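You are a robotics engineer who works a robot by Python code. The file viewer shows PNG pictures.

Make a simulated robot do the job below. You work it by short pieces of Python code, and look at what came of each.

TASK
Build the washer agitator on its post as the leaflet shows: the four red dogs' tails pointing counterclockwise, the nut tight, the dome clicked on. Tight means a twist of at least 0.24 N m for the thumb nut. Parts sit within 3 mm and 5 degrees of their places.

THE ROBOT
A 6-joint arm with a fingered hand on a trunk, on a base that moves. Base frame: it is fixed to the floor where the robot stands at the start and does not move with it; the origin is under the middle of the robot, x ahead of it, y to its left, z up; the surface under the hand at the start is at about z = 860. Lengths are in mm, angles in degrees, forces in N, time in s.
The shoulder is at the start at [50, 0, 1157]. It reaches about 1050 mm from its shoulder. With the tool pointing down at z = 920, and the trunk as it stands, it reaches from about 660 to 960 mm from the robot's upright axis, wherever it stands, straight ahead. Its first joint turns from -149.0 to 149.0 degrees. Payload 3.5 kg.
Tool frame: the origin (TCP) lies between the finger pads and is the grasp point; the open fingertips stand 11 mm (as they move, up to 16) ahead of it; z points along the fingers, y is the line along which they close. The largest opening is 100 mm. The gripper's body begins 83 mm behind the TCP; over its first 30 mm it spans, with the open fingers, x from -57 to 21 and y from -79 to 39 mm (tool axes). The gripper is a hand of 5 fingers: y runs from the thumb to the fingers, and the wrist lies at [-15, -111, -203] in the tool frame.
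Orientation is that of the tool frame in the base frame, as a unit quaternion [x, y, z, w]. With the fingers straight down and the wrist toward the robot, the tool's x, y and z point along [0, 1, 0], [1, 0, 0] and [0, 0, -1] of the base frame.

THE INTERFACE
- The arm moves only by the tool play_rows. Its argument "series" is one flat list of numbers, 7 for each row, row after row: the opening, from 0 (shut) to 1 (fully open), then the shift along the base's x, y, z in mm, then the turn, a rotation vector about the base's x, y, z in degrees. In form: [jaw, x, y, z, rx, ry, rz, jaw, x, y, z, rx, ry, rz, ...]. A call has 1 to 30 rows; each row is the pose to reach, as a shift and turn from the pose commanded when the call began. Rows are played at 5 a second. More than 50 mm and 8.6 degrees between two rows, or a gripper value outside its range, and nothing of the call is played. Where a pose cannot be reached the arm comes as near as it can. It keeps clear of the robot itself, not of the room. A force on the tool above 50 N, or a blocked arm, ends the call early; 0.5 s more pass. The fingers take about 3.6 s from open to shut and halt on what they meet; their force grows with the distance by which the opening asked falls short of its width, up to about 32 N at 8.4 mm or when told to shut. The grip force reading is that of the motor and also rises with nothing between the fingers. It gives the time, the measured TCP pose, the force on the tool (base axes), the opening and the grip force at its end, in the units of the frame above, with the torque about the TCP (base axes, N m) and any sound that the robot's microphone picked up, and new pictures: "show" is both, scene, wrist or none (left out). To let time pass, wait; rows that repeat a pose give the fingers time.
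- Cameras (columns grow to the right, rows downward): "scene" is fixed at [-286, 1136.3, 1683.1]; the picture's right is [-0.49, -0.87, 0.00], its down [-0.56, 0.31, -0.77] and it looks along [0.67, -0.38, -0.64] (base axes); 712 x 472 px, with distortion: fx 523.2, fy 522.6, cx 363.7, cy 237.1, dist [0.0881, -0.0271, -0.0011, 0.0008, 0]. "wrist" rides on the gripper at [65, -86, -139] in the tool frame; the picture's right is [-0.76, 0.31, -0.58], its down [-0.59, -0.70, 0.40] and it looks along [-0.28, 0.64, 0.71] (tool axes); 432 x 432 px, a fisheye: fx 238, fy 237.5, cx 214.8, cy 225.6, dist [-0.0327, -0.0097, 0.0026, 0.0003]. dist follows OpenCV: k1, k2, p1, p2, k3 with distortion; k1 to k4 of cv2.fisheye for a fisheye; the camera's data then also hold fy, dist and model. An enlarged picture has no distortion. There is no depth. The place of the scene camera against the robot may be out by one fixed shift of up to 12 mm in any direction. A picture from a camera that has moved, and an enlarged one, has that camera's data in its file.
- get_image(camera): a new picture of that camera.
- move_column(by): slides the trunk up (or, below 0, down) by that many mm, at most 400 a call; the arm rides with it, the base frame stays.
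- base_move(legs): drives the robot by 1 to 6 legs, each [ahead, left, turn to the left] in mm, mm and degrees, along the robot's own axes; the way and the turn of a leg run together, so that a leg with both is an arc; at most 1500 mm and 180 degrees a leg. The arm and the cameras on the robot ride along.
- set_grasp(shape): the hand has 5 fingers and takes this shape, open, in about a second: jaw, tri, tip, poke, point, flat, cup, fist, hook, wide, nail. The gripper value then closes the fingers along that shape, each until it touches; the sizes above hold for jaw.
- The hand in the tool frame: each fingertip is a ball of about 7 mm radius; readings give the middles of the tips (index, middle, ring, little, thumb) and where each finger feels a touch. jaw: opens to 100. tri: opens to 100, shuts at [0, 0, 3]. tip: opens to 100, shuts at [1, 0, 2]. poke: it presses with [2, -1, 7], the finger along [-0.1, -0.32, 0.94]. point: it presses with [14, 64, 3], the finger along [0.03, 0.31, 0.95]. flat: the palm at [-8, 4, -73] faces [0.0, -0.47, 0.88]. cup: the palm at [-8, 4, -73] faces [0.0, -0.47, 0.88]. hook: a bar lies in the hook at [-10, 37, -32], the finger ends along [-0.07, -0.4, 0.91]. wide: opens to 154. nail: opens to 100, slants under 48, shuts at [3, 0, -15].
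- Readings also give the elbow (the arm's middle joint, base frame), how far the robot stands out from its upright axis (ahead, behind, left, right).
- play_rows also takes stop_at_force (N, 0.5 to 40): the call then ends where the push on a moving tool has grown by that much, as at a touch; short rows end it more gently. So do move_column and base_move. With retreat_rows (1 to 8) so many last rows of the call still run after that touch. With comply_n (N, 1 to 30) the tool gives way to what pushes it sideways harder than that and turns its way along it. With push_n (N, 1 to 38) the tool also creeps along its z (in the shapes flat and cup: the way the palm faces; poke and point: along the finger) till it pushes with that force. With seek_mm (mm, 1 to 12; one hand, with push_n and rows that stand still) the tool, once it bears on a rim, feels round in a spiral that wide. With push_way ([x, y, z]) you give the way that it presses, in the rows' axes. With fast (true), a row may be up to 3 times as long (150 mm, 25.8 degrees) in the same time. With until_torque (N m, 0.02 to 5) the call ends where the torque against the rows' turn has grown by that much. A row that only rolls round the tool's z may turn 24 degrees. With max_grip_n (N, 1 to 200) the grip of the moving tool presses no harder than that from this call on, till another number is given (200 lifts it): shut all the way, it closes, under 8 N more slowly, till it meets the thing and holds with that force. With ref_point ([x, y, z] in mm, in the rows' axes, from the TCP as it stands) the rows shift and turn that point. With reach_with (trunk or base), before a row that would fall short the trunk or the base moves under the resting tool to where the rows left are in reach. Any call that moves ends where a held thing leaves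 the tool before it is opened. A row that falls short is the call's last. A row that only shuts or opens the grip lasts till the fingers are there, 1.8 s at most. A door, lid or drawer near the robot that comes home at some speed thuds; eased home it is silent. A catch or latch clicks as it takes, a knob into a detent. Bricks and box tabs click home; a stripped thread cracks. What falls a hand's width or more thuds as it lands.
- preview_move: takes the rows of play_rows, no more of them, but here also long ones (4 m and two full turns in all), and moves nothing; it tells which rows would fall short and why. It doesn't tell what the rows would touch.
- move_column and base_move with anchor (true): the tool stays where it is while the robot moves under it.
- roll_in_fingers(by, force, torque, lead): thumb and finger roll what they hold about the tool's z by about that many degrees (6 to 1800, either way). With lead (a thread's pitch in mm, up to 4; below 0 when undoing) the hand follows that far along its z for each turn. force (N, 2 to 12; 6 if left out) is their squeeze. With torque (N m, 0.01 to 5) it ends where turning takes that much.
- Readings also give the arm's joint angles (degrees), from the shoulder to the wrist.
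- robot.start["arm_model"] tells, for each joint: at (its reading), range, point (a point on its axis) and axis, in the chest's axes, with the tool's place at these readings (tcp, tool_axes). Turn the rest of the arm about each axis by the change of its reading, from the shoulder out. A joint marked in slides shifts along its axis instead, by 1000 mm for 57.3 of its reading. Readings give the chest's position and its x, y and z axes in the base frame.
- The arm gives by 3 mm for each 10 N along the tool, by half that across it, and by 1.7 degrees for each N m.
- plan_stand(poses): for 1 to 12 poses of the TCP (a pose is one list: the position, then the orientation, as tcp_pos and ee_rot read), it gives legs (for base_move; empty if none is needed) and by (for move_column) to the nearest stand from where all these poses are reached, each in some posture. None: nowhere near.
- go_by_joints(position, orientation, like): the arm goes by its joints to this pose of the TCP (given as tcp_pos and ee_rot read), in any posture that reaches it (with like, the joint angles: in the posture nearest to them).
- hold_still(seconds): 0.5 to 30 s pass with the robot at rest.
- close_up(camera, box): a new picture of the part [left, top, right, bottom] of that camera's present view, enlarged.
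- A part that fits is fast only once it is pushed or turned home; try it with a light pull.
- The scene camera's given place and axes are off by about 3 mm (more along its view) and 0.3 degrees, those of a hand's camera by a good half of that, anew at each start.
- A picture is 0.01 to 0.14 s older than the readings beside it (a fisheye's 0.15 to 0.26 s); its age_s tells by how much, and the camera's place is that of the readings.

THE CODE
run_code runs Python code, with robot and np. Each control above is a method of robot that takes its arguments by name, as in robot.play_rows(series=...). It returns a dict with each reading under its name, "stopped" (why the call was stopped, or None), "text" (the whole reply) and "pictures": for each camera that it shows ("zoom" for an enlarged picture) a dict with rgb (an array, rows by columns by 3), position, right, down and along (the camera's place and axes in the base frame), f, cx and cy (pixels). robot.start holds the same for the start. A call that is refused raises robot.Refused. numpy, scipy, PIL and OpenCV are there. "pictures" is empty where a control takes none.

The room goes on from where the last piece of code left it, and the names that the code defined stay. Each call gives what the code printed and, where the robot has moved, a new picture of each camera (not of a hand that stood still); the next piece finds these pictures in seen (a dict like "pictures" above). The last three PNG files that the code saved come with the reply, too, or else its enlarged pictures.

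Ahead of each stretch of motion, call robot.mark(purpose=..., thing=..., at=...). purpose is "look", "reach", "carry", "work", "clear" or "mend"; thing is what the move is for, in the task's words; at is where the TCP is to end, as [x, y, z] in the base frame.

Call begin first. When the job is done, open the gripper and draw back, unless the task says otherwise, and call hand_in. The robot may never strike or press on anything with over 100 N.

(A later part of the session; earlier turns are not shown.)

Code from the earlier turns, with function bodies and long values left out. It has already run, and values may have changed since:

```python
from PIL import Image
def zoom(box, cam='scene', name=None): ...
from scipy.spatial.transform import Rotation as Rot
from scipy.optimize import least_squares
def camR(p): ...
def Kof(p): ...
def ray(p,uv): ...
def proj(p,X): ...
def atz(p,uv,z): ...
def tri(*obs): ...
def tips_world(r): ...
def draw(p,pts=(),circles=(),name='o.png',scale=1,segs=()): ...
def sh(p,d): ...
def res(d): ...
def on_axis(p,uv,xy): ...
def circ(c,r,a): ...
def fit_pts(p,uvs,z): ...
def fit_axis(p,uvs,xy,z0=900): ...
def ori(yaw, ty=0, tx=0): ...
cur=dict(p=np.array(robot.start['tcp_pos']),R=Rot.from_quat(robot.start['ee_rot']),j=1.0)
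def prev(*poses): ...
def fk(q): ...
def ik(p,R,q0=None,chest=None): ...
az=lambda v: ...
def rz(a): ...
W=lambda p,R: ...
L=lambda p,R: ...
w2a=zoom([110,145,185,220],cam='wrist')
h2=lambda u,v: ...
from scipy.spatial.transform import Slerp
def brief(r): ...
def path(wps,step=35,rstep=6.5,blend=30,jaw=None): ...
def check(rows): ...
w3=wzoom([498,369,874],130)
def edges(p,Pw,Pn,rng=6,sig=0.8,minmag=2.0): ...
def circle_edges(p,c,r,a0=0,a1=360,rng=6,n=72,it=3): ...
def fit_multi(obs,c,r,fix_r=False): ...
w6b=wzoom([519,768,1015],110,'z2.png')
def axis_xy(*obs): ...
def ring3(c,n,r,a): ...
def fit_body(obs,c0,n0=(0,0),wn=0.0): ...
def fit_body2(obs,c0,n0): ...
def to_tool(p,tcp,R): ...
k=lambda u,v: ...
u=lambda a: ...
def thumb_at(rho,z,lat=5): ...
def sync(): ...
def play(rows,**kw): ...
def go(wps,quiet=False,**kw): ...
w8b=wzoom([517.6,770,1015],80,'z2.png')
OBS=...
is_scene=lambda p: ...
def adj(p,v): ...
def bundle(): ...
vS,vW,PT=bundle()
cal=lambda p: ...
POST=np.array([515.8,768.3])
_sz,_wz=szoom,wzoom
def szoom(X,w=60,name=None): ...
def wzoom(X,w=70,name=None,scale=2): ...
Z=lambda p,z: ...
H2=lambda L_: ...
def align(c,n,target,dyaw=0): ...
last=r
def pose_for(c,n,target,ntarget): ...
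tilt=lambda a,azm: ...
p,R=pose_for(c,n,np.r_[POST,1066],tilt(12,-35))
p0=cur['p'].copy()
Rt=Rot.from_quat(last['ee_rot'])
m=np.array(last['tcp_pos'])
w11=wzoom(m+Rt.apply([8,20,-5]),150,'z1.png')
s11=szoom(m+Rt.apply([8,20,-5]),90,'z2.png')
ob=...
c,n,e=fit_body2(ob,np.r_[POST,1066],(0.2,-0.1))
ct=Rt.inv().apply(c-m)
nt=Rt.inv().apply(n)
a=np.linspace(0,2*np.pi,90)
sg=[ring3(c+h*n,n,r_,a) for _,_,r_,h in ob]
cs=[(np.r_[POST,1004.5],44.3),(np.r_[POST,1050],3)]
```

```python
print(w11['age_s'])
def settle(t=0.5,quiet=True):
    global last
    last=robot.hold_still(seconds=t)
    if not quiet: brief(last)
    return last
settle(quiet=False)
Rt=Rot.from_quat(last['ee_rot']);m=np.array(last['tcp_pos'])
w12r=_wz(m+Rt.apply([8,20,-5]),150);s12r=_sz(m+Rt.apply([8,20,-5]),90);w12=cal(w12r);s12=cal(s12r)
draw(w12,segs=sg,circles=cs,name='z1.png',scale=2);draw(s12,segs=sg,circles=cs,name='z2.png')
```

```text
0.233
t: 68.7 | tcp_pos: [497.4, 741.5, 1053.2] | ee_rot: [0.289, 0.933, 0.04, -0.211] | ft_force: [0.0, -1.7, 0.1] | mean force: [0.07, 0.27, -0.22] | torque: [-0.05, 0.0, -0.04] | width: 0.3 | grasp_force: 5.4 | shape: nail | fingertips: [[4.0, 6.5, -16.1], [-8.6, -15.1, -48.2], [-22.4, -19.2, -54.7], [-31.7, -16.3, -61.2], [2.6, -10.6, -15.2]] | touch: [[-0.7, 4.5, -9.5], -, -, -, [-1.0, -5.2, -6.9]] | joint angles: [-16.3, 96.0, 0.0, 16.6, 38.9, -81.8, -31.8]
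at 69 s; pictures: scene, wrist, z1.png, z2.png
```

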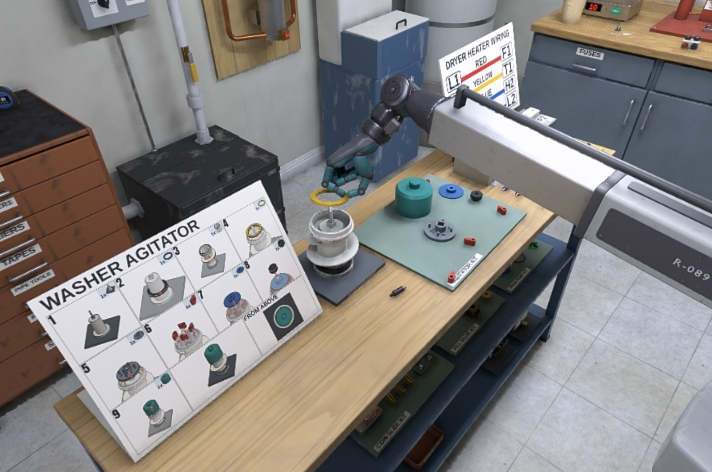

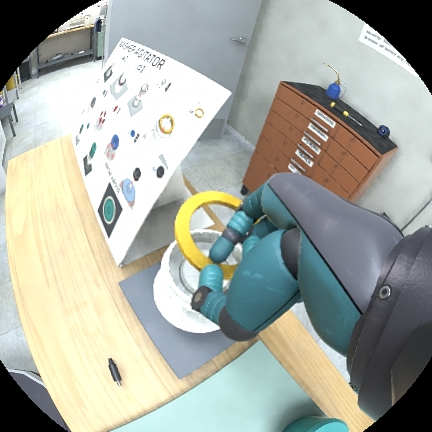

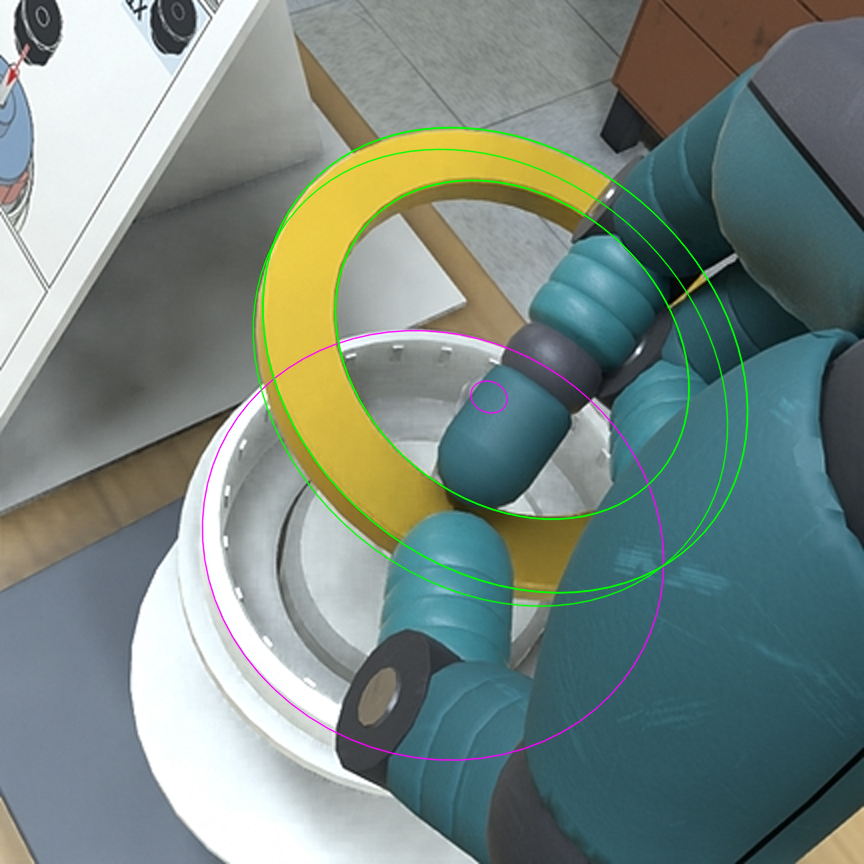

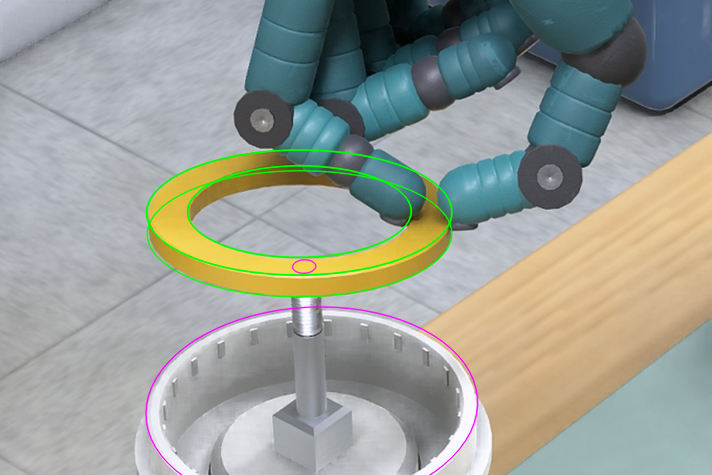

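```python
c=c+[-0.1,-0.3,0]
p,R=pose_for(c,n,np.r_[515.4,768.2,1056]+1.5*u(-35),tilt(20,-35))
r=go([(p,R)],step=10,rstep=6,quiet=True)
r=play([(0,p-[0,0,d],R) for d in list(np.arange(4,37,4))+[38,40,42,43.5]],stop_at_force=2.5)
settle()
w=wzoom(np.r_[POST,1010],150,'z1.png');s=szoom(np.r_[POST,1020],80,'z2.png')
```

```text
3 rows; bad [] min [-16.04  93.88   0.    16.82  40.96 -85.36 -30.87] max [-15.02  95.47   0.    17.43  45.77 -82.78 -29.44]
t: 72.5 | tcp_pos: [494.4, 742.5, 1000.0] | ee_rot: [0.281, 0.914, 0.061, -0.288] | ft_force: [-0.8, 0.4, -0.8] | torque: [-0.02, -0.02, 0.03] | width: 0.3 | grasp_force: 5.9 | shape: nail | fingertips: [[4.0, 6.5, -16.1], [-8.6, -15.1, -48.2], [-22.4, -19.2, -54.7], [-31.7, -16.3, -61.2], [2.6, -10.6, -15.2]] | touch: [[-0.7, 3.6, -9.3], -, -, -, [-1.7, -4.7, -7.0]] | joint angles: [-14.9, 90.6, 0.0, 17.4, 45.8, -83.2, -31.9] | joints allow a turn about the tool's z of: [90.0, -20.0]
err [-1.14 -1.54 -1.23] [-0.21 -0.04 -0.02]
at 73 s; pictures: scene, wrist, z1.png, z2.png
```

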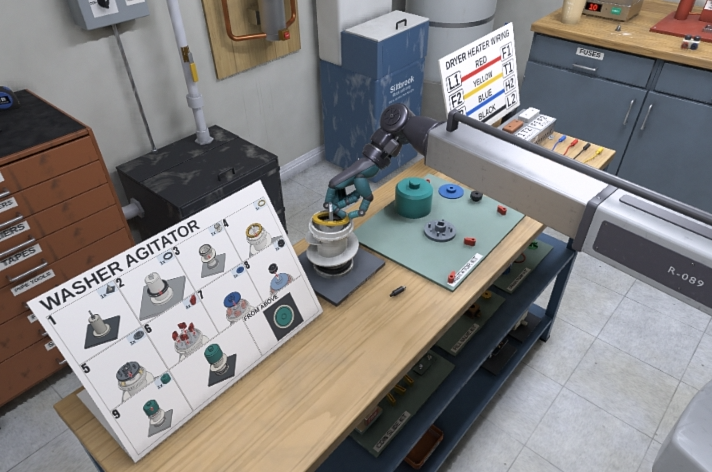

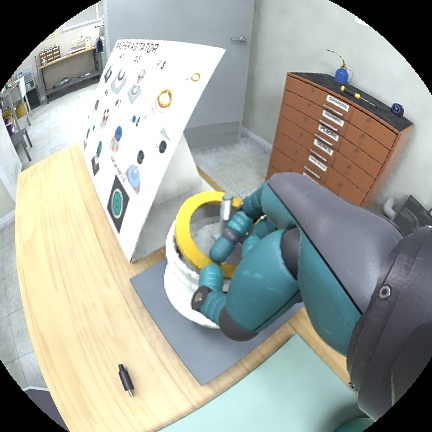

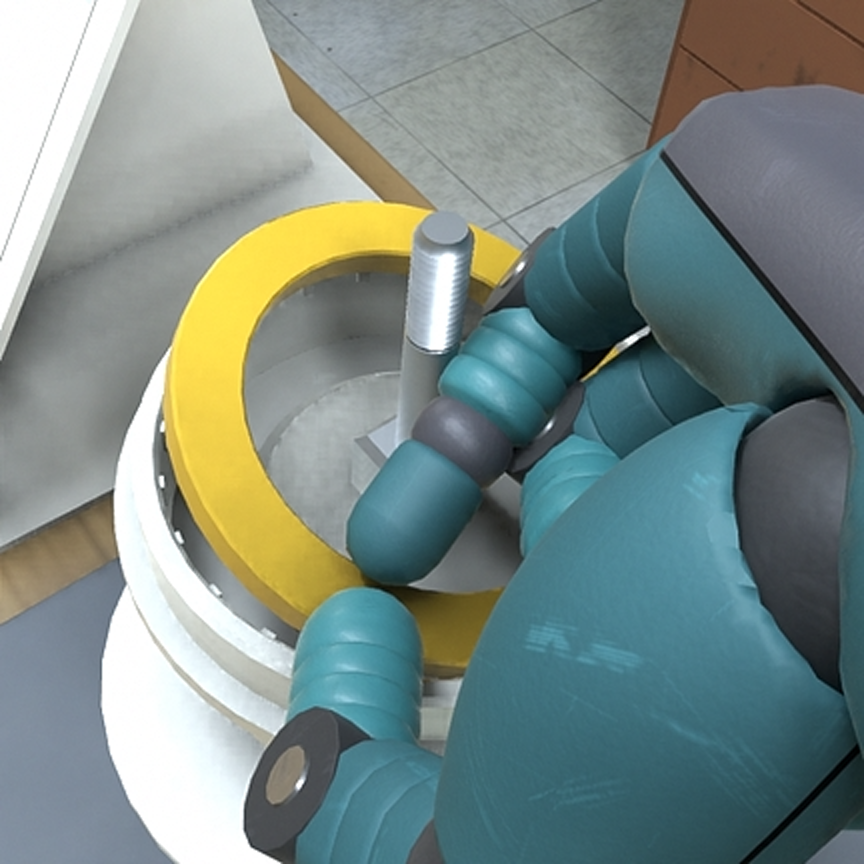

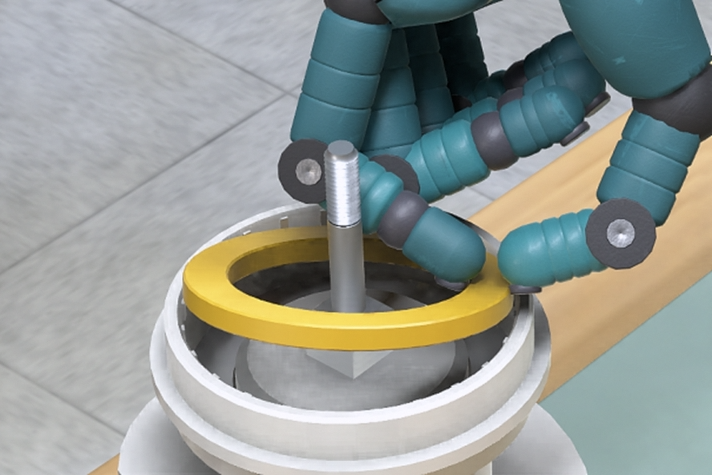

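```python
p=cur['p'].copy()
r=play([(0,p-[0,0,1.2],R),(0,p-[0,0,2.2],R)],stop_at_force=2.5,quiet=True)
robot.mark(purpose='clear',thing='yellow ring',at=[495,744,1060])
p=cur['p'].copy()
r=play([(0.16,p,R),(0.16,p,R),(0.16,p,R)])
w=wzoom(np.r_[POST,1005],150,'z1.png');s=szoom(np.r_[POST,1010],80,'z2.png')
```

```text
t: 75.6 | tcp_pos: [495.6, 742.6, 997.8] | ee_rot: [0.282, 0.913, 0.061, -0.287] | ft_force: [1.0, -2.2, 1.8] | mean force: [0.23, -1.68, 0.32] | torque: [0.05, -0.01, -0.1] | width: 18.1 | grasp_force: 0.0 | shape: nail | fingertips: [[3.1, 16.6, -13.8], [-8.9, -12.6, -32.8], [-22.4, -15.4, -38.1], [-33.8, -16.1, -48.2], [3.2, -16.0, -14.5]] | touch: [[6.1, 31.7, -22.2], -, [-33.6, 26.4, -27.3], -, -] | joint angles: [-14.7, 90.5, 0.0, 17.3, 45.9, -83.0, -31.9] | joints allow a turn about the tool's z of: [90.0, -20.0]
err [ 0.06 -1.44 -1.23] [-0.26 -0.1  -0.16]
at 76 s; pictures: scene, wrist, z1.png, z2.png
```

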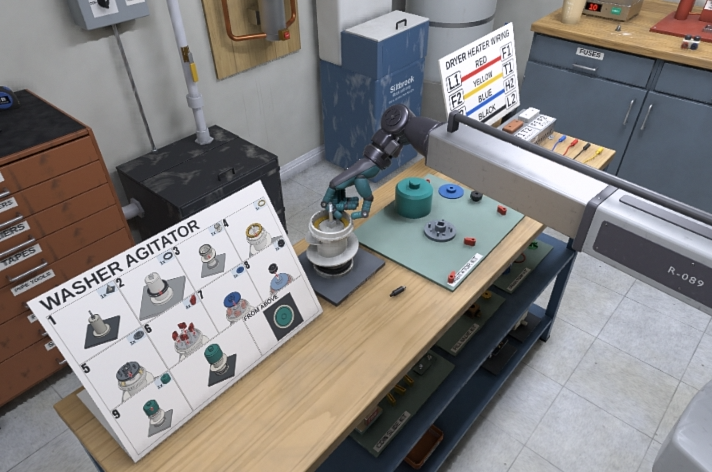

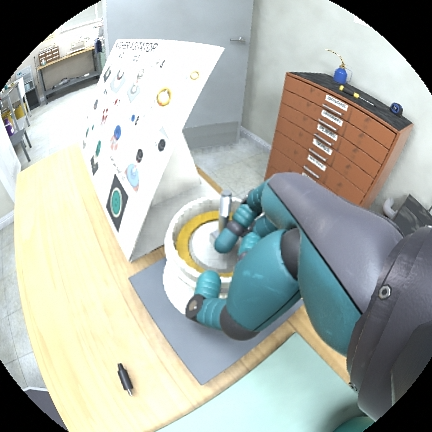

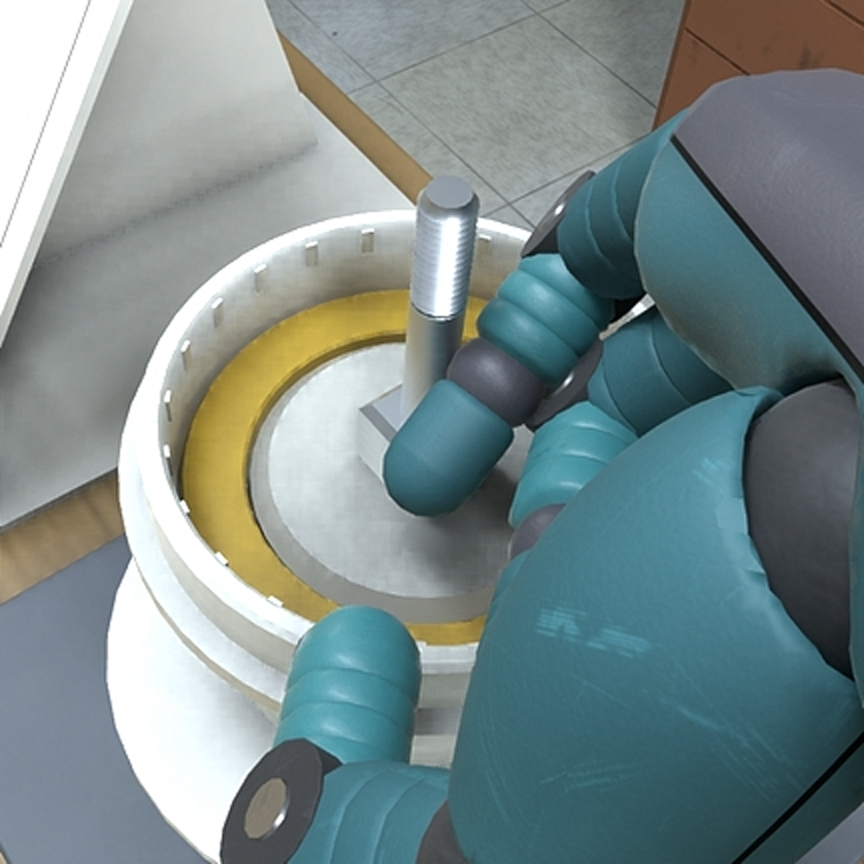

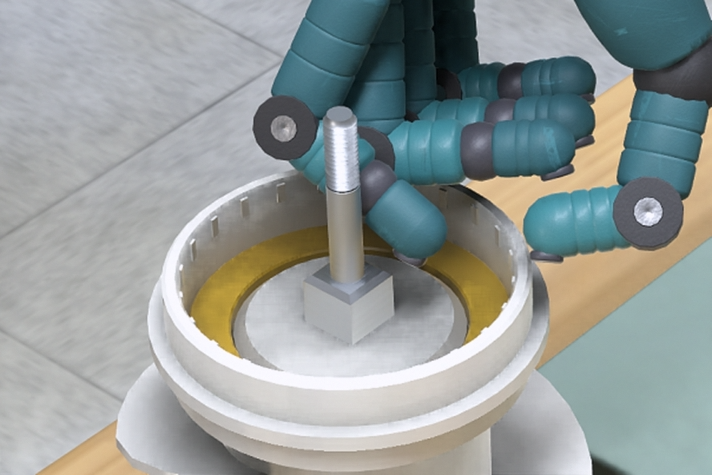

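```python
p=cur['p'].copy();CAM=np.mean([PT[k] for k in('c0','c90','c180','c270')],0)
rows=path([(p+[0,0,12]+3*u(-35),R),(p+[0,0,60]+12*u(-45),R),([503,620,1040],ori(48,12)),([CAM[0],CAM[1],965],ori(42))],step=36,blend=8);assert check(rows)
play(rows[:3],quiet=True) if False else None
robot.mark(purpose='reach',thing='grey cam',at=[float(CAM[0]),float(CAM[1]),895])
r=play(rows,quiet=True)
r=robot.set_grasp(shape='tri');last=r;brief(r);cur['j']=1.0
w13=_wz(CAM,90,'z1.png');w13b=_wz([516,768,1030],60,'z2.png');w13c=_wz(PT['dM'],45);w13d=_wz(PT['dN'],45)
Image.fromarray(np.hstack([w13c['rgb'],w13d['rgb']])).save('z3.png')
```

```text
11 rows; bad [] min [-14.81  91.07   0.     9.07  25.89 -86.15 -46.55] max [ -1.29  96.48   0.    17.76  45.91 -63.73 -29.54]
t: 79.2 | tcp_pos: [498.3, 484.8, 964.3] | ee_rot: [0.405, 0.914, -0.002, 0.002] | ft_force: [-0.8, 0.4, 0.3] | torque: [-0.01, -0.01, 0.0] | width: 97.2 | grasp_force: 0.1 | shape: tri | fingertips: [[8.3, 54.9, -0.2], [-9.5, 51.9, 4.2], [-22.1, -17.0, -40.5], [-33.8, -16.1, -48.2], [2.1, -56.0, 2.8]] | joint angles: [-1.1, 90.9, 0.0, 9.1, 25.9, -63.7, -47.0]
at 79 s; pictures: scene, wrist, z1.png, z2.png, z3.png
```

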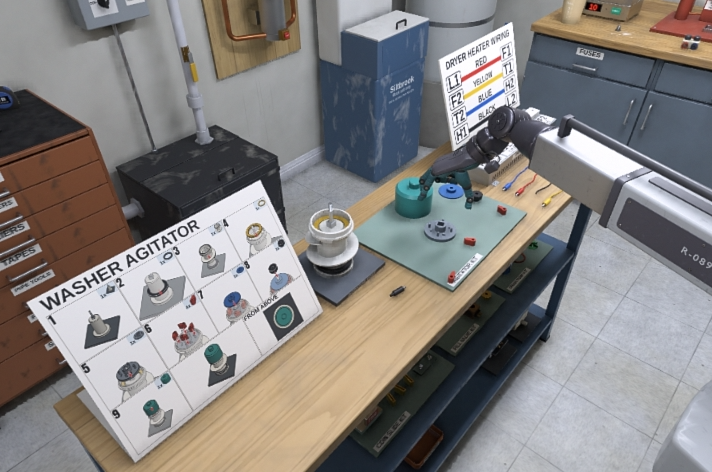

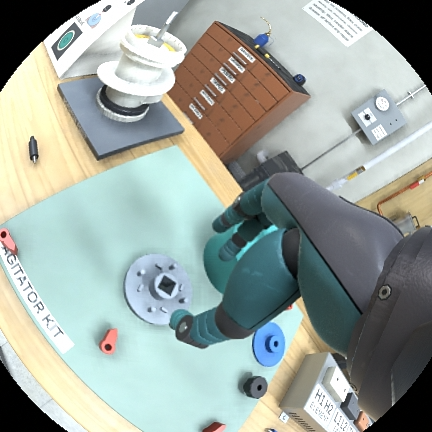

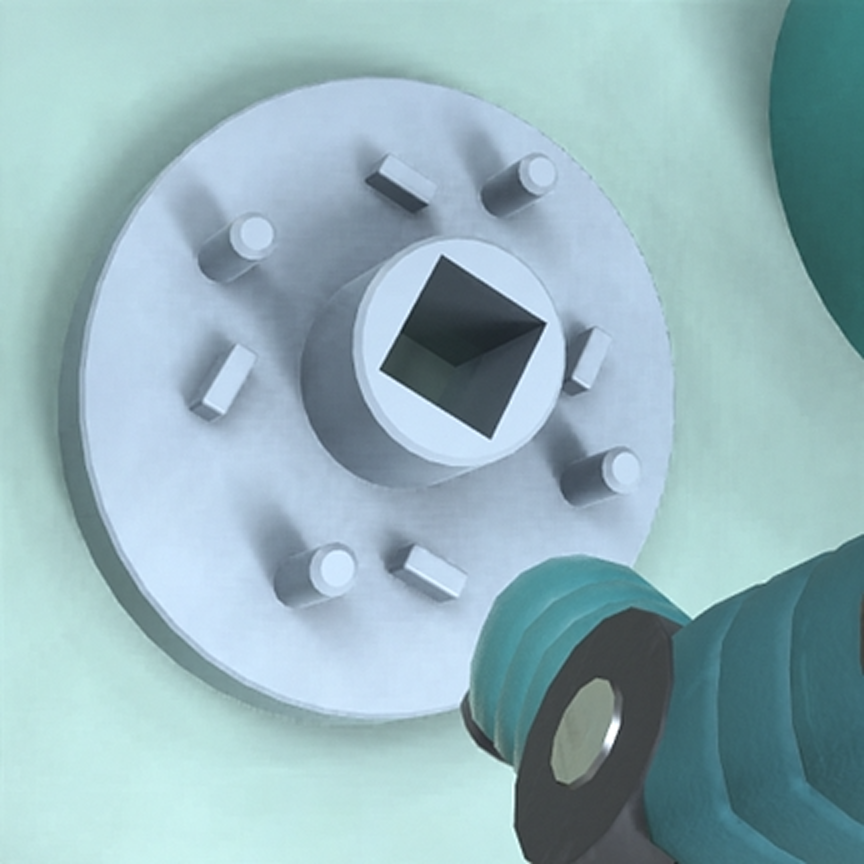

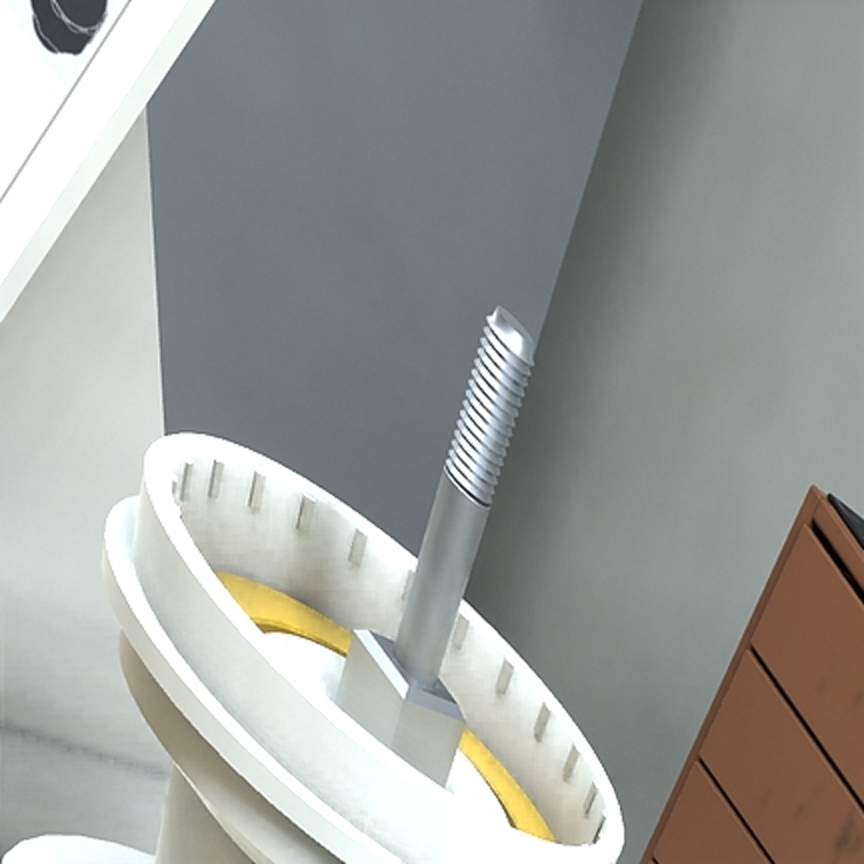

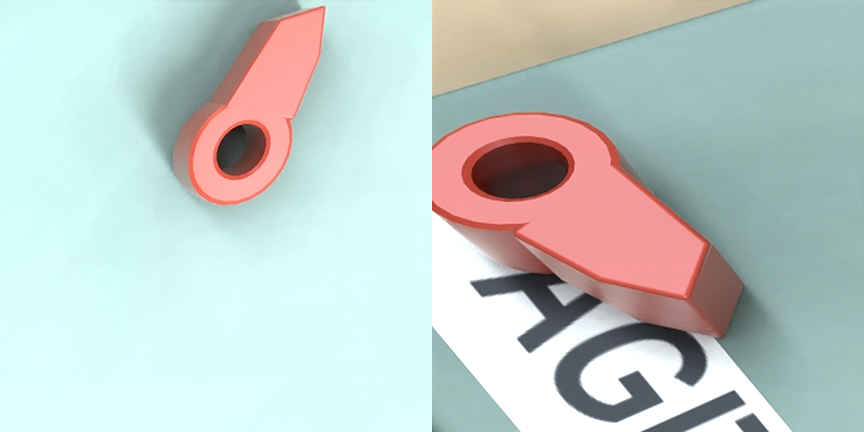

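```python
def uncal(q):
    v=vS if is_scene(q) else vW;M=Rot.from_rotvec(v[3:6],degrees=True).as_matrix().T@camR(q);p=dict(q);p['right'],p['down'],p['along']=M;p['position']=np.round(np.array(q['position'])-M.T@v[:3],3);return p
wY=uncal(w)
w13e=_wz(PT['blue'],45);w13f=_wz(PT['nut'],45)
Image.fromarray(np.hstack([w13e['rgb'],w13f['rgb']])).save('z3.png')
sQ=_sz(np.r_[POST,1003],28,'z2.png')
```

```text
at 79 s; pictures: z3.png, z2.png
```

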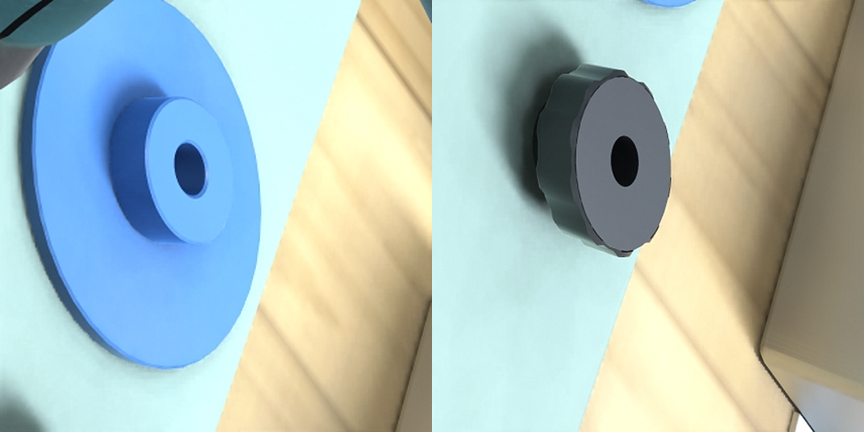

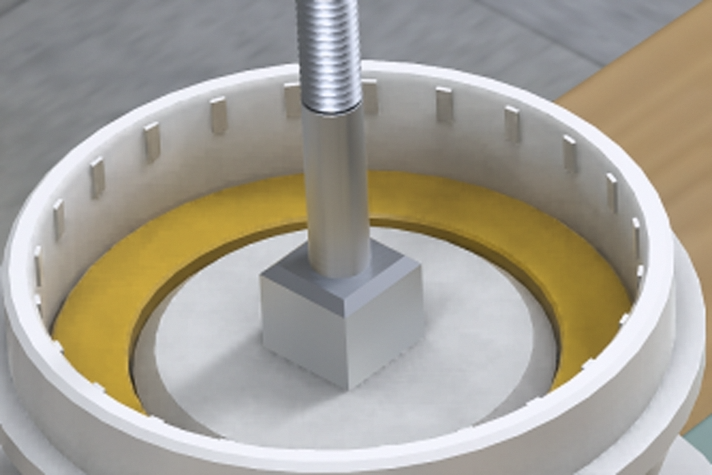

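```python
OBS['stud']+=[(w13b,h2(513,324)),(wY,h2(450,191))]
OBS['sq155']+=[(w13b,h2(354,630)),(sQ,(345,317)),(wY,h2(359,408))];OBS['sq245']+=[(w13b,h2(404,699)),(sQ,(423,264))];OBS['sq335']+=[(w13b,h2(467,722))]
OBS['c0']+=[(w13,h2(547,323))];OBS['c270']+=[(w13,h2(491,439))];OBS['c180']+=[(w13,h2(379,370))];OBS['c90']+=[(w13,h2(442,254))]
OBS['dM']+=[(w13c,(241.5,149))];OBS['dN']+=[(w13d,(519.5-432,171))];OBS['blue']+=[(w13e,(190,170))];OBS['nut']+=[(w13f,(624.5-432,161))]
OBS['hP']=[(s12r,(262,120)),(w12r,h2(606,199))];OBS['hI']=[(s12r,(551,176)),(w12r,h2(378,696))]
shaky={tuple(p['position']) for p in (w3,w6b,w8b,w2a)}
def bundle():
    names=list(OBS);keys=sorted({tuple(p['position']) for o in OBS.values() for p,_ in o if not is_scene(p)})
    X0=np.array([tri(*OBS[n])[0] for n in names]);nk=len(keys)
    sg=np.array([[4,4,4,.8,.8,.8] if k in shaky else [.3,.3,.3,.07,.07,.07] for k in keys])
    def f(v):
        out=[v[:3]/6,v[3:6]/.3,v[6:9]/[1.8,1.8,3],v[9:12]/.18,(v[12:12+6*nk].reshape(-1,6)/sg).ravel()];X=v[12+6*nk:].reshape(-1,3)
        for n,x in zip(names,X):
            for p,uv in OBS[n]:
                if is_scene(p): q=adj(p,v[:6])
                else: i=12+6*keys.index(tuple(p['position']));q=adj(p,v[6:12]+v[i:i+6])
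                out.append((proj(q,x)[0]-uv)/1.0)
        return np.concatenate(out)
    s=least_squares(f,np.r_[np.zeros(12+6*nk),X0.ravel()],loss='soft_l1');print('rms',np.sqrt(np.mean(s.fun**2)),'scene',s.x[:6],'wrist',s.x[6:12]);print(np.c_[keys,s.x[12:12+6*nk].reshape(-1,6)])
    return s.x[:6],s.x[6:12],dict(zip(names,s.x[12+6*nk:].reshape(-1,3)))
vS,vW,PT=bundle()
for n in PT: print(n,PT[n])
CAM=np.mean([PT[k] for k in('c0','c90','c180','c270')],0);POST=PT['stud'][:2]
print('cam diag',az(PT['c0']-PT['c180']),az(PT['c90']-PT['c270']))
q=cal(w13);pins=[atz(q,h2(*u_),CAM[2]-6) for u_ in ((539,172),(623,469),(335,568),(254,234))];cc=np.mean(pins,0);print(cc,[(round(az(p-cc),1),round(np.linalg.norm(p-cc),1)) for p in pins])
q=cal(sQ);sq=[atz(q,u_,PT['sq155'][2]) for u_ in ((260,276),(345,317),(423,264))];print('square',az(sq[0]-sq[2]),az(sq[1]-(sq[0]+sq[2])/2),az(PT['sq155']-PT['sq335']))
```

```text
rms 0.3724878960932403 scene [-0.56  1.52 -0.6  -0.19  0.   -0.03] wrist [ 2.06 -0.5  -2.05 -0.1  -0.07 -0.11]
[[ 103.1   738.   1413.     -1.73   -0.58   -3.87   -0.17    0.06    0.04]
 [ 340.5   423.    969.8     1.55   -0.61   -1.85    0.13    0.18   -0.1 ]
 [ 366.2   355.   1413.9     0.07   -0.      0.      0.     -0.04   -0.  ]
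 [ 383.    668.6  1123.     -0.44    0.31   -0.22    0.42   -0.07   -0.4 ]
 [ 391.3   474.2  1103.8    -0.05   -0.18    0.05   -0.05    0.03   -0.01]
 [ 452.6   678.   1212.6     0.06   -0.04   -0.06   -0.01   -0.01   -0.  ]
 [ 455.7   571.   1156.9     0.5     0.38    0.91    0.09    0.11   -0.13]
 [ 473.1   663.3  1155.2    -0.04    0.23    0.01    0.04    0.01   -0.  ]]
stud [ 517.91  770.32 1048.18]
sq155 [ 508.27  774.61 1000.01]
sq245 [ 513.54  760.57 1000.02]
sq335 [527.74 766.36 999.93]
c0 [512.   485.25 895.8 ]
c270 [500.13 474.92 896.08]
c180 [489.72 486.45 895.93]
c90 [501.64 496.97 895.78]
dM [424.61 446.71 885.59]
dN [347.32 567.23 885.39]
dF [687.74 393.88 885.05]
dR [483.18 301.01 885.45]
blue [628.55 357.13 883.19]
nut [566.2  322.66 889.82]
knob [619.74 486.35 951.41]
hP [ 526.91  776.12 1090.37]
hI [ 481.81  716.9  1080.27]
cam diag -3.10366150589872 86.10099990140648
[500.99 485.55 889.9 ] [(41.9, np.float64(27.2)), (-48.3, np.float64(27.2)), (-138.2, np.float64(27.1)), (131.8, np.float64(27.2))]
square 67.54124150068539 155.97255778309858 157.0337219003311
at 79 s; pictures: none, as the robot has not moved
```

```python
Rc=ori(41.7);err=np.array(last['tcp_pos'])-cur['p'];print(err)
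pg=np.array([500.9,485.8,894.3])-Rc.apply([-0.3,0,0])-np.r_[err[:2]*0.7,0]
r=go([(pg+[0,0,22],Rc)],step=12,jaw=0.40,quiet=True)
r=play([(0.40,pg+[0,0,d],Rc) for d in (14,6,1.5,0)])
w=wzoom(CAM,110,'z1.png');s=szoom(CAM+[0,0,10],70,'z2.png');print(tips_world(last)-CAM)
```

```text
[-1.68  0.32 -0.7 ]
6 rows; bad [] min [ -1.39  86.67   0.     9.16  25.99 -63.27 -48.35] max [ -1.26  90.54   0.     9.3   26.74 -59.63 -46.8 ]
t: 82.2 | tcp_pos: [500.9, 484.4, 899.2] | ee_rot: [0.409, 0.912, -0.004, 0.002] | ft_force: [-0.9, -0.4, 12.9] | torque: [-0.18, 0.25, 0.0] | width: 41.1 | grasp_force: 0.0 | shape: tri | fingertips: [[8.9, 26.8, 4.5], [-8.5, 27.3, 4.4], [-22.1, -17.0, -40.5], [-33.8, -16.1, -48.2], [-0.5, -28.0, 1.4]] | touch: [[5.2, 26.8, 7.8], -, -, -, [2.1, -26.4, 9.0]] | joint angles: [-1.3, 85.1, 0.0, 9.4, 26.8, -58.4, -49.1] | joints allow a turn about the tool's z of: [170.0, -100.0]
err [-0.98 -1.4   4.9 ] [-0.51 -0.02 -0.01]
[[ 14.12  22.93  -1.41]
 [ 26.07  10.27  -1.19]
 [  2.02 -28.95  44.05]
 [ 10.47 -37.01  51.83]
 [-20.55 -20.51   2.06]]
at 82 s; pictures: scene, wrist, z1.png, z2.png
```

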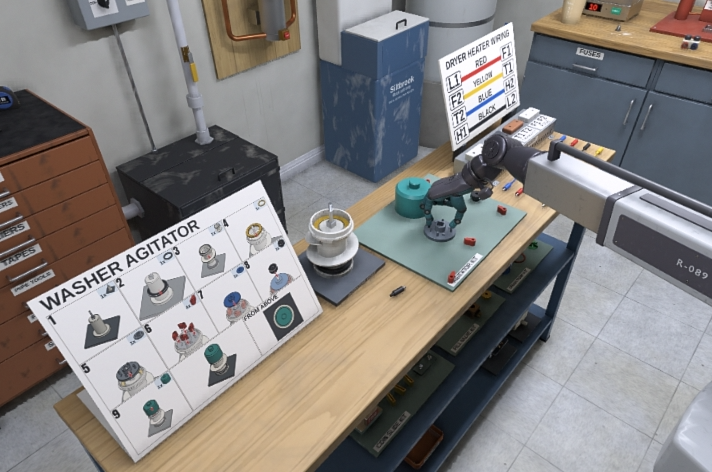

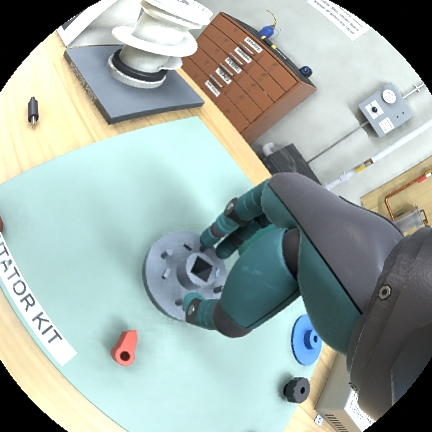

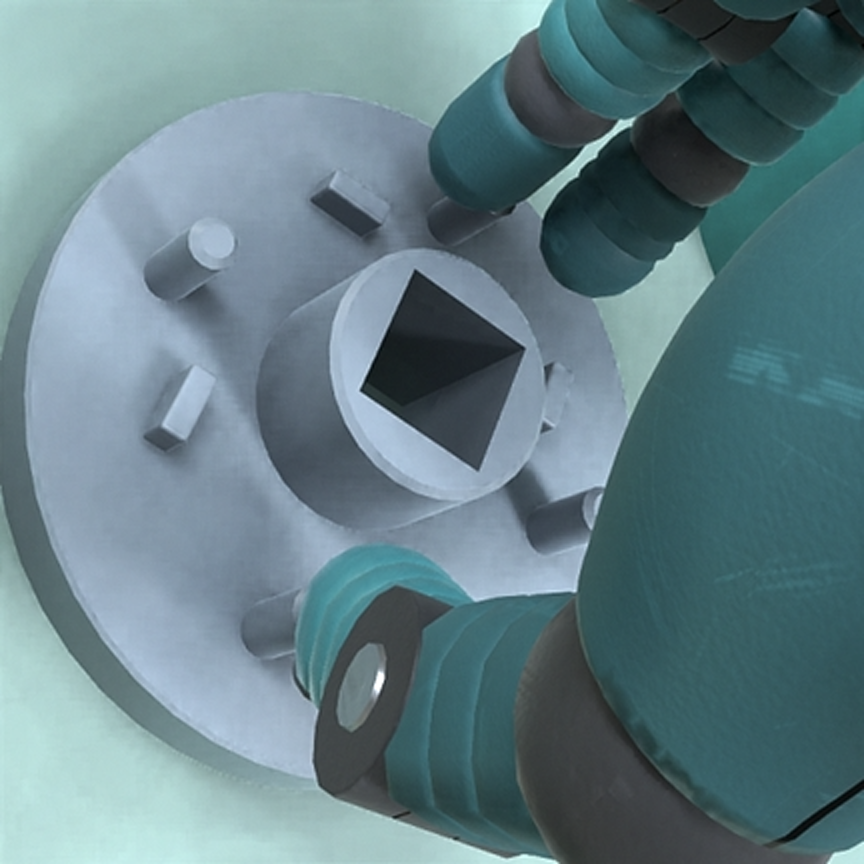

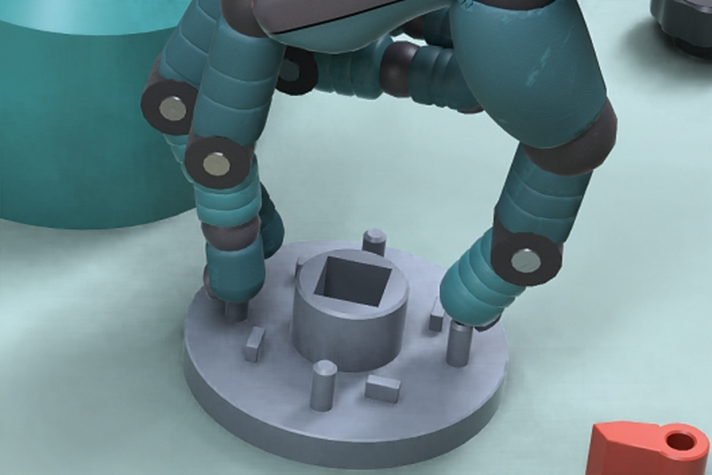

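```python
robot.mark(purpose='mend',thing='grey cam',at=[501,486,895])
Rc=ori(86.7);pg=np.array([500.9,485.8,895.0])-Rc.apply([-0.3,0,0])+[0.6,0.6,0]
rows=[(0.40,pg+[0,0,12],ori(43)),(0.40,pg+[0,0,14],ori(50)),(0.40,pg+[0,0,14],ori(58)),(0.40,pg+[0,0,14],ori(66)),(0.40,pg+[0,0,14],ori(74)),(0.40,pg+[0,0,13],ori(82)),(0.40,pg+[0,0,9],Rc)]
assert check(rows);r=play(rows,quiet=True)
r=play([(0.40,pg+[0,0,d],Rc) for d in (6,3,1,0)],stop_at_force=3)
w=wzoom(CAM,110,'z1.png');s=szoom(CAM+[0,0,10],70,'z2.png');print(tips_world(last)-CAM)
```

```text
7 rows; bad [] min [ -1.29  85.7    0.     9.45  27.61 -85.25 -90.41] max [  0.88  86.21   0.    14.    37.07 -59.46 -50.27]
t: 85.5 | tcp_pos: [500.2, 484.5, 893.5] | ee_rot: [0.029, 1.0, 0.0, 0.002] | ft_force: [-0.4, -0.9, 0.0] | torque: [0.01, 0.02, -0.01] | width: 38.6 | grasp_force: 0.1 | shape: tri | fingertips: [[8.9, 26.8, 4.5], [-8.5, 27.3, 4.4], [-22.1, -17.0, -40.5], [-33.8, -16.1, -48.2], [-0.3, -27.3, 3.1]] | joint angles: [1.1, 85.2, 0.0, 14.0, 37.2, -84.7, -91.2] | joints allow a turn about the tool's z of: [210.0, -60.0]
err [-1.   -1.92 -1.5 ] [-0.01 -0.23 -0.02]
[[ -7.99  25.87  -6.93]
 [  9.41  25.36  -6.76]
 [ 20.24 -19.65  38.19]
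 [ 31.95 -19.42  45.93]
 [ -1.94 -28.67  -5.5 ]]
at 86 s; pictures: scene, wrist, z1.png, z2.png
```

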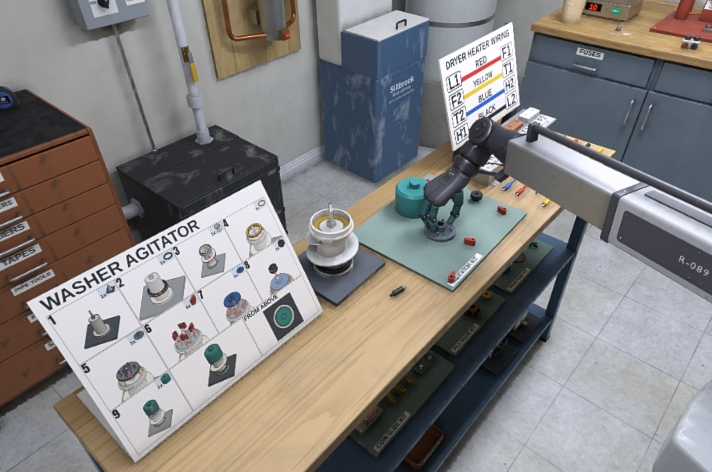

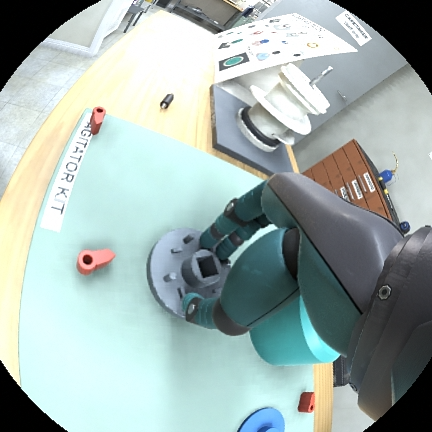

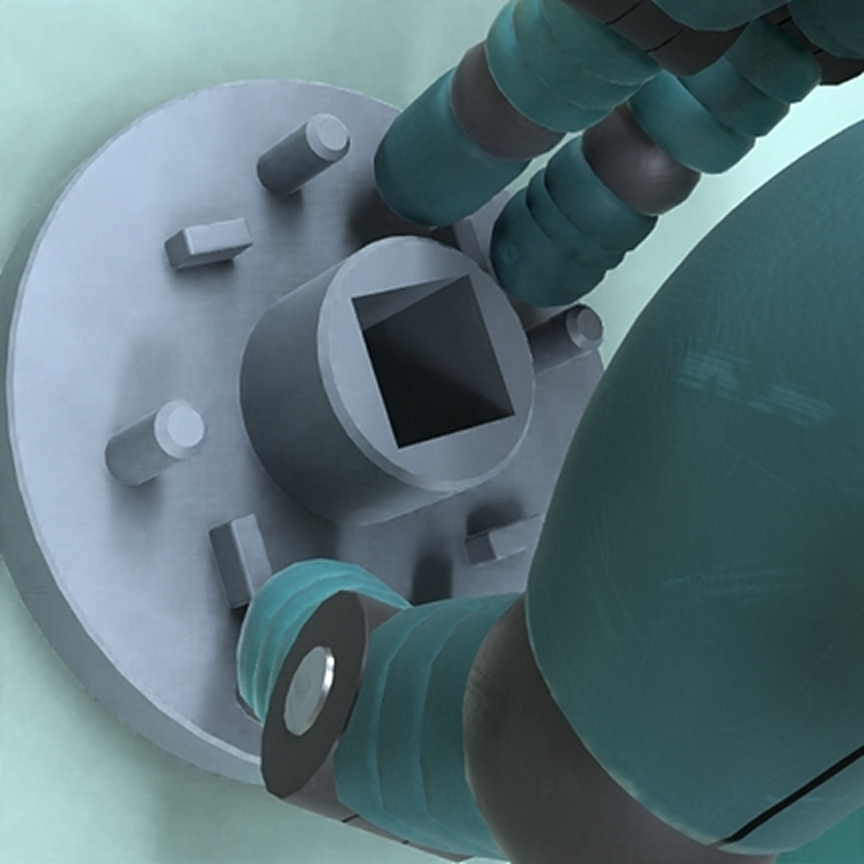

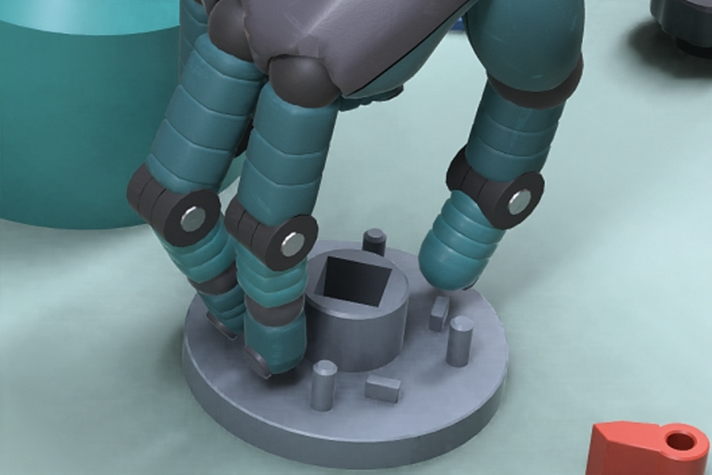

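```python
p=cur['p']+[0.6,1.2,1.2]
r=play([(0.30,p,Rc),(0.1,p,Rc),(0.1,p,Rc)],max_grip_n=12)
if last['grasp_force']>6:
    Rp=ori(66.8);pt=np.r_[POST,1082]+[0.3,1.4,0]
    robot.mark(purpose='carry',thing='grey cam',at=[518,770,1015])
    r=go([(p+[0,0,30],Rc),([505,600,1060],ori(76)),([513,710,1092],Rp),(pt+[0,0,4],Rp),(pt,Rp)],step=33,blend=15,quiet=True)
    settle(quiet=False)
    w14=wzoom(cur['p'],110,'z1.png');s14=szoom(cur['p']+[0,0,-20],70,'z2.png')
```

```text
t: 87.4 | tcp_pos: [501.8, 487.7, 895.5] | ee_rot: [0.029, 1.0, 0.0, 0.002] | ft_force: [0.7, -1.0, -0.5] | mean force: [0.12, 0.09, 0.02] | torque: [0.03, -0.01, -0.01] | width: 20.8 | grasp_force: 12.2 | shape: tri | fingertips: [[9.7, 17.4, 4.2], [-9.4, 14.8, 2.5], [-23.0, -18.8, -48.0], [-30.8, -18.2, -58.0], [-0.2, -18.0, 2.4]] | touch: [[8.6, 12.8, 4.5], [-7.9, 12.4, 3.8], -, -, [1.5, -12.1, 1.8]] | joint angles: [0.9, 85.3, 0.0, 14.0, 37.2, -84.7, -91.0] | joints allow a turn about the tool's z of: [210.0, -50.0]
err [-0.    0.08 -0.7 ] [-0.01 -0.23 -0.02]
13 rows; bad [] min [-21.63  86.96   0.    13.56  26.34 -86.38 -89.76] max [  0.77 100.61   0.    16.34  37.03 -73.5  -46.72]
t: 90.9 | tcp_pos: [516.6, 770.9, 1079.3] | ee_rot: [0.2, 0.98, 0.0, 0.002] | ft_force: [0.2, 0.2, 0.1] | mean force: [-0.15, 0.44, -0.18] | torque: [0.0, -0.02, 0.01] | width: 19.8 | grasp_force: 11.6 | shape: tri | fingertips: [[7.6, 17.1, 4.2], [-10.6, 14.8, 3.5], [-22.7, -19.1, -54.8], [-31.9, -16.1, -61.8], [-0.4, -17.9, 2.7]] | touch: [[6.6, 13.0, 4.2], [-7.2, 11.6, 3.2], -, -, [1.1, -13.1, 3.3]] | joint angles: [-21.4, 99.5, 0.0, 16.2, 26.5, -73.2, -47.2]
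at 91 s; pictures: scene, wrist, z1.png, z2.png
```

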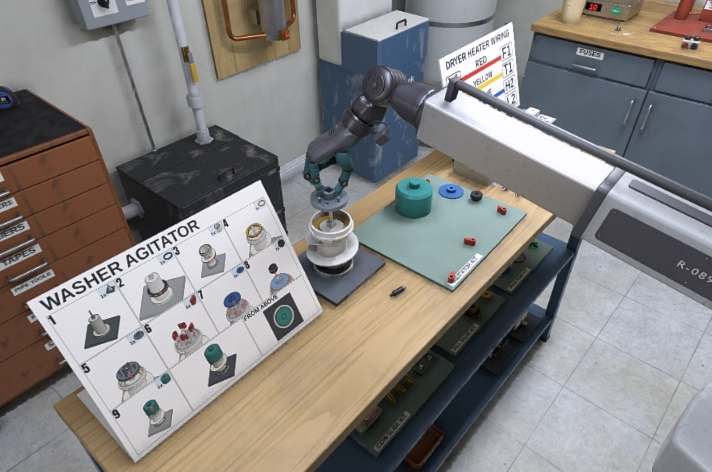

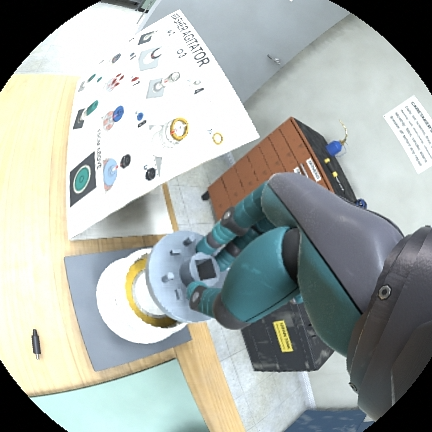

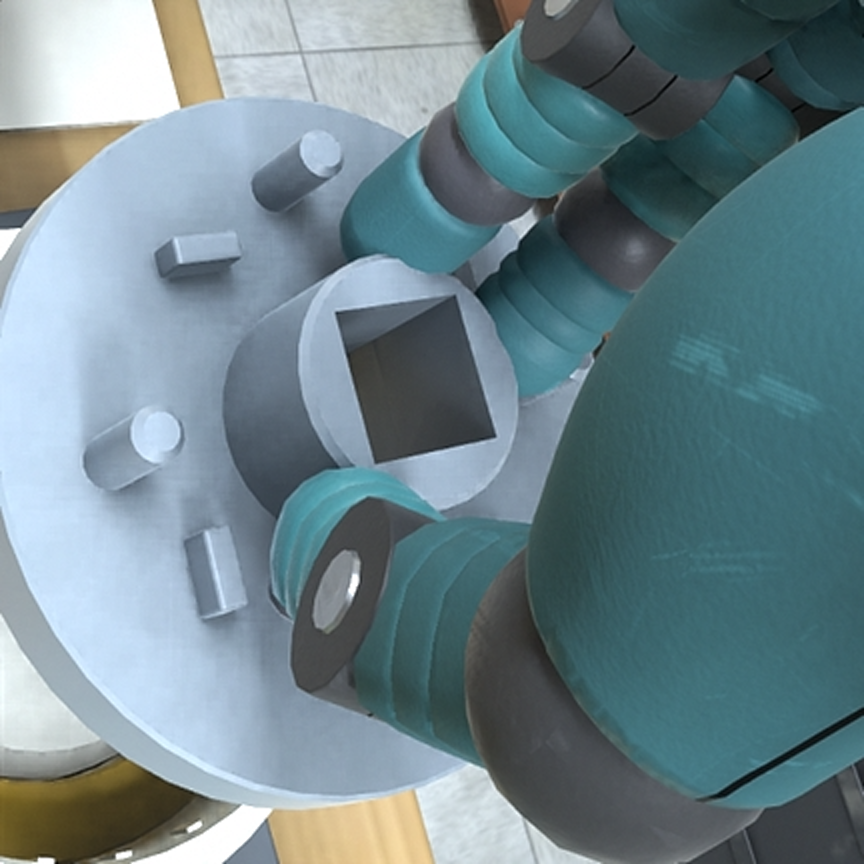

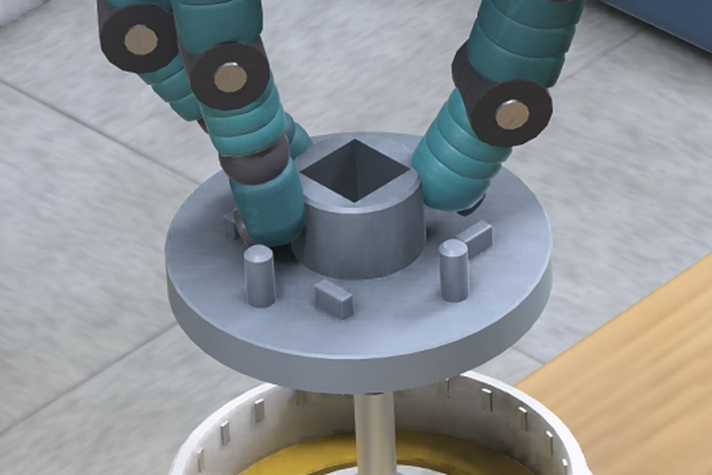

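```python
def fit_pose(obs,c0,yaw0,circs=()):
    a=np.linspace(0,2*np.pi,721)
    def f(v):
        R=Rot.from_rotvec([v[3],v[4],0],degrees=True)*rz(v[5]);out=[]
        for p,X,uv in obs:
            k=((v[:3]-p['position'])@p['along'])/p['f'];out+=list((proj(p,v[:3]+R.apply(X))[0]-uv)*k)
        for p,E,r,h in circs:
            U=proj(p,v[:3]+R.apply(circ([0,0,h],r,a)));k=((v[:3]-p['position'])@p['along'])/p['f'];A_=U[:-1];d=U[1:]-A_
            for u_ in E:
                t=np.clip(((u_-A_)*d).sum(1)/(d*d).sum(1),0,1);e=A_+t[:,None]*d-u_;i=np.linalg.norm(e,axis=1).argmin();out.append((d[i,0]*e[i,1]-d[i,1]*e[i,0])/np.linalg.norm(d[i])*k)
        return out
    s=least_squares(f,np.r_[c0,0,0,yaw0]);v=s.x
    return v[:3],Rot.from_rotvec([v[3],v[4],0],degrees=True).apply([0,0,1]),v[5],round(float(np.sqrt(np.mean(s.fun**2))),2)
cn=lambda a:11.1*u(a);pn=lambda a:27.15*u(a)+[0,0,-6.2]
ob=[(w14,cn(135),h2(335,312)),(w14,cn(45),h2(456,295)),(w14,cn(-45),h2(496,437)),(w14,cn(225),h2(375,464)),(w14,pn(90),h2(322,150)),(w14,pn(180),h2(159,432)),
(s14,cn(135),(355,203)),(s14,cn(45),(299,172)),(s14,cn(-45),(355,138)),(s14,cn(225),(411,168)),(s14,pn(90),(258,250)),(s14,pn(180),(453.5,244))]
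ci=[(s14,[(165,285),(205,352),(280,386),(360,394),(440,382),(520,335),(553,275)],39.0,-26.3),(s14,[(185,195),(530,187),(360,131)],38.7,-18.3)]
c,n,yw,e=fit_pose(ob,cur['p'],22,ci);print(c,np.degrees(n[:2]),yw,e,'bottom',c-26*n)
print('stud lateral',axis_xy((s14,(375.5,420)),(cal(wY),h2(450,191))))
```

```text
[ 518.22  771.74 1081.34] [-1.46  0.19] 18.519701609220366 0.32 bottom [ 518.88  771.65 1055.35]
stud lateral (array([517.9 , 770.22]), array([-0., -0.]))
at 91 s; pictures: none, as the robot has not moved
```

```python
p,R=align(c,n,np.r_[POST,1033.5],21.7-yw)
r=play([(0.1,p+[0,0,d],R) for d in (45,40,32,24,16,9,3,0)],stop_at_force=4,quiet=True)
settle(quiet=False)
w14=wzoom(cur['p'],110,'z1.png');s14=szoom(cur['p']+[0,0,-12],65,'z2.png')
```

```text
t: 93.8 | tcp_pos: [517.1, 769.5, 1031.9] | ee_rot: [0.175, 0.985, 0.001, -0.011] | ft_force: [0.5, 0.0, -1.7] | mean force: [0.18, 0.28, -0.39] | torque: [-0.01, 0.01, 0.01] | width: 19.9 | grasp_force: 12.0 | shape: tri | fingertips: [[7.6, 17.1, 4.2], [-8.0, 14.5, 2.8], [-22.7, -19.1, -54.8], [-31.9, -16.1, -61.8], [-0.4, -17.9, 2.7]] | touch: [[5.9, 13.0, 3.5], [-5.6, 10.2, 2.5], -, -, [0.1, -13.2, 3.2]] | joint angles: [-20.9, 96.0, 0.0, 16.3, 29.0, -72.8, -51.4]
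at 94 s; pictures: scene, wrist, z1.png, z2.png
```

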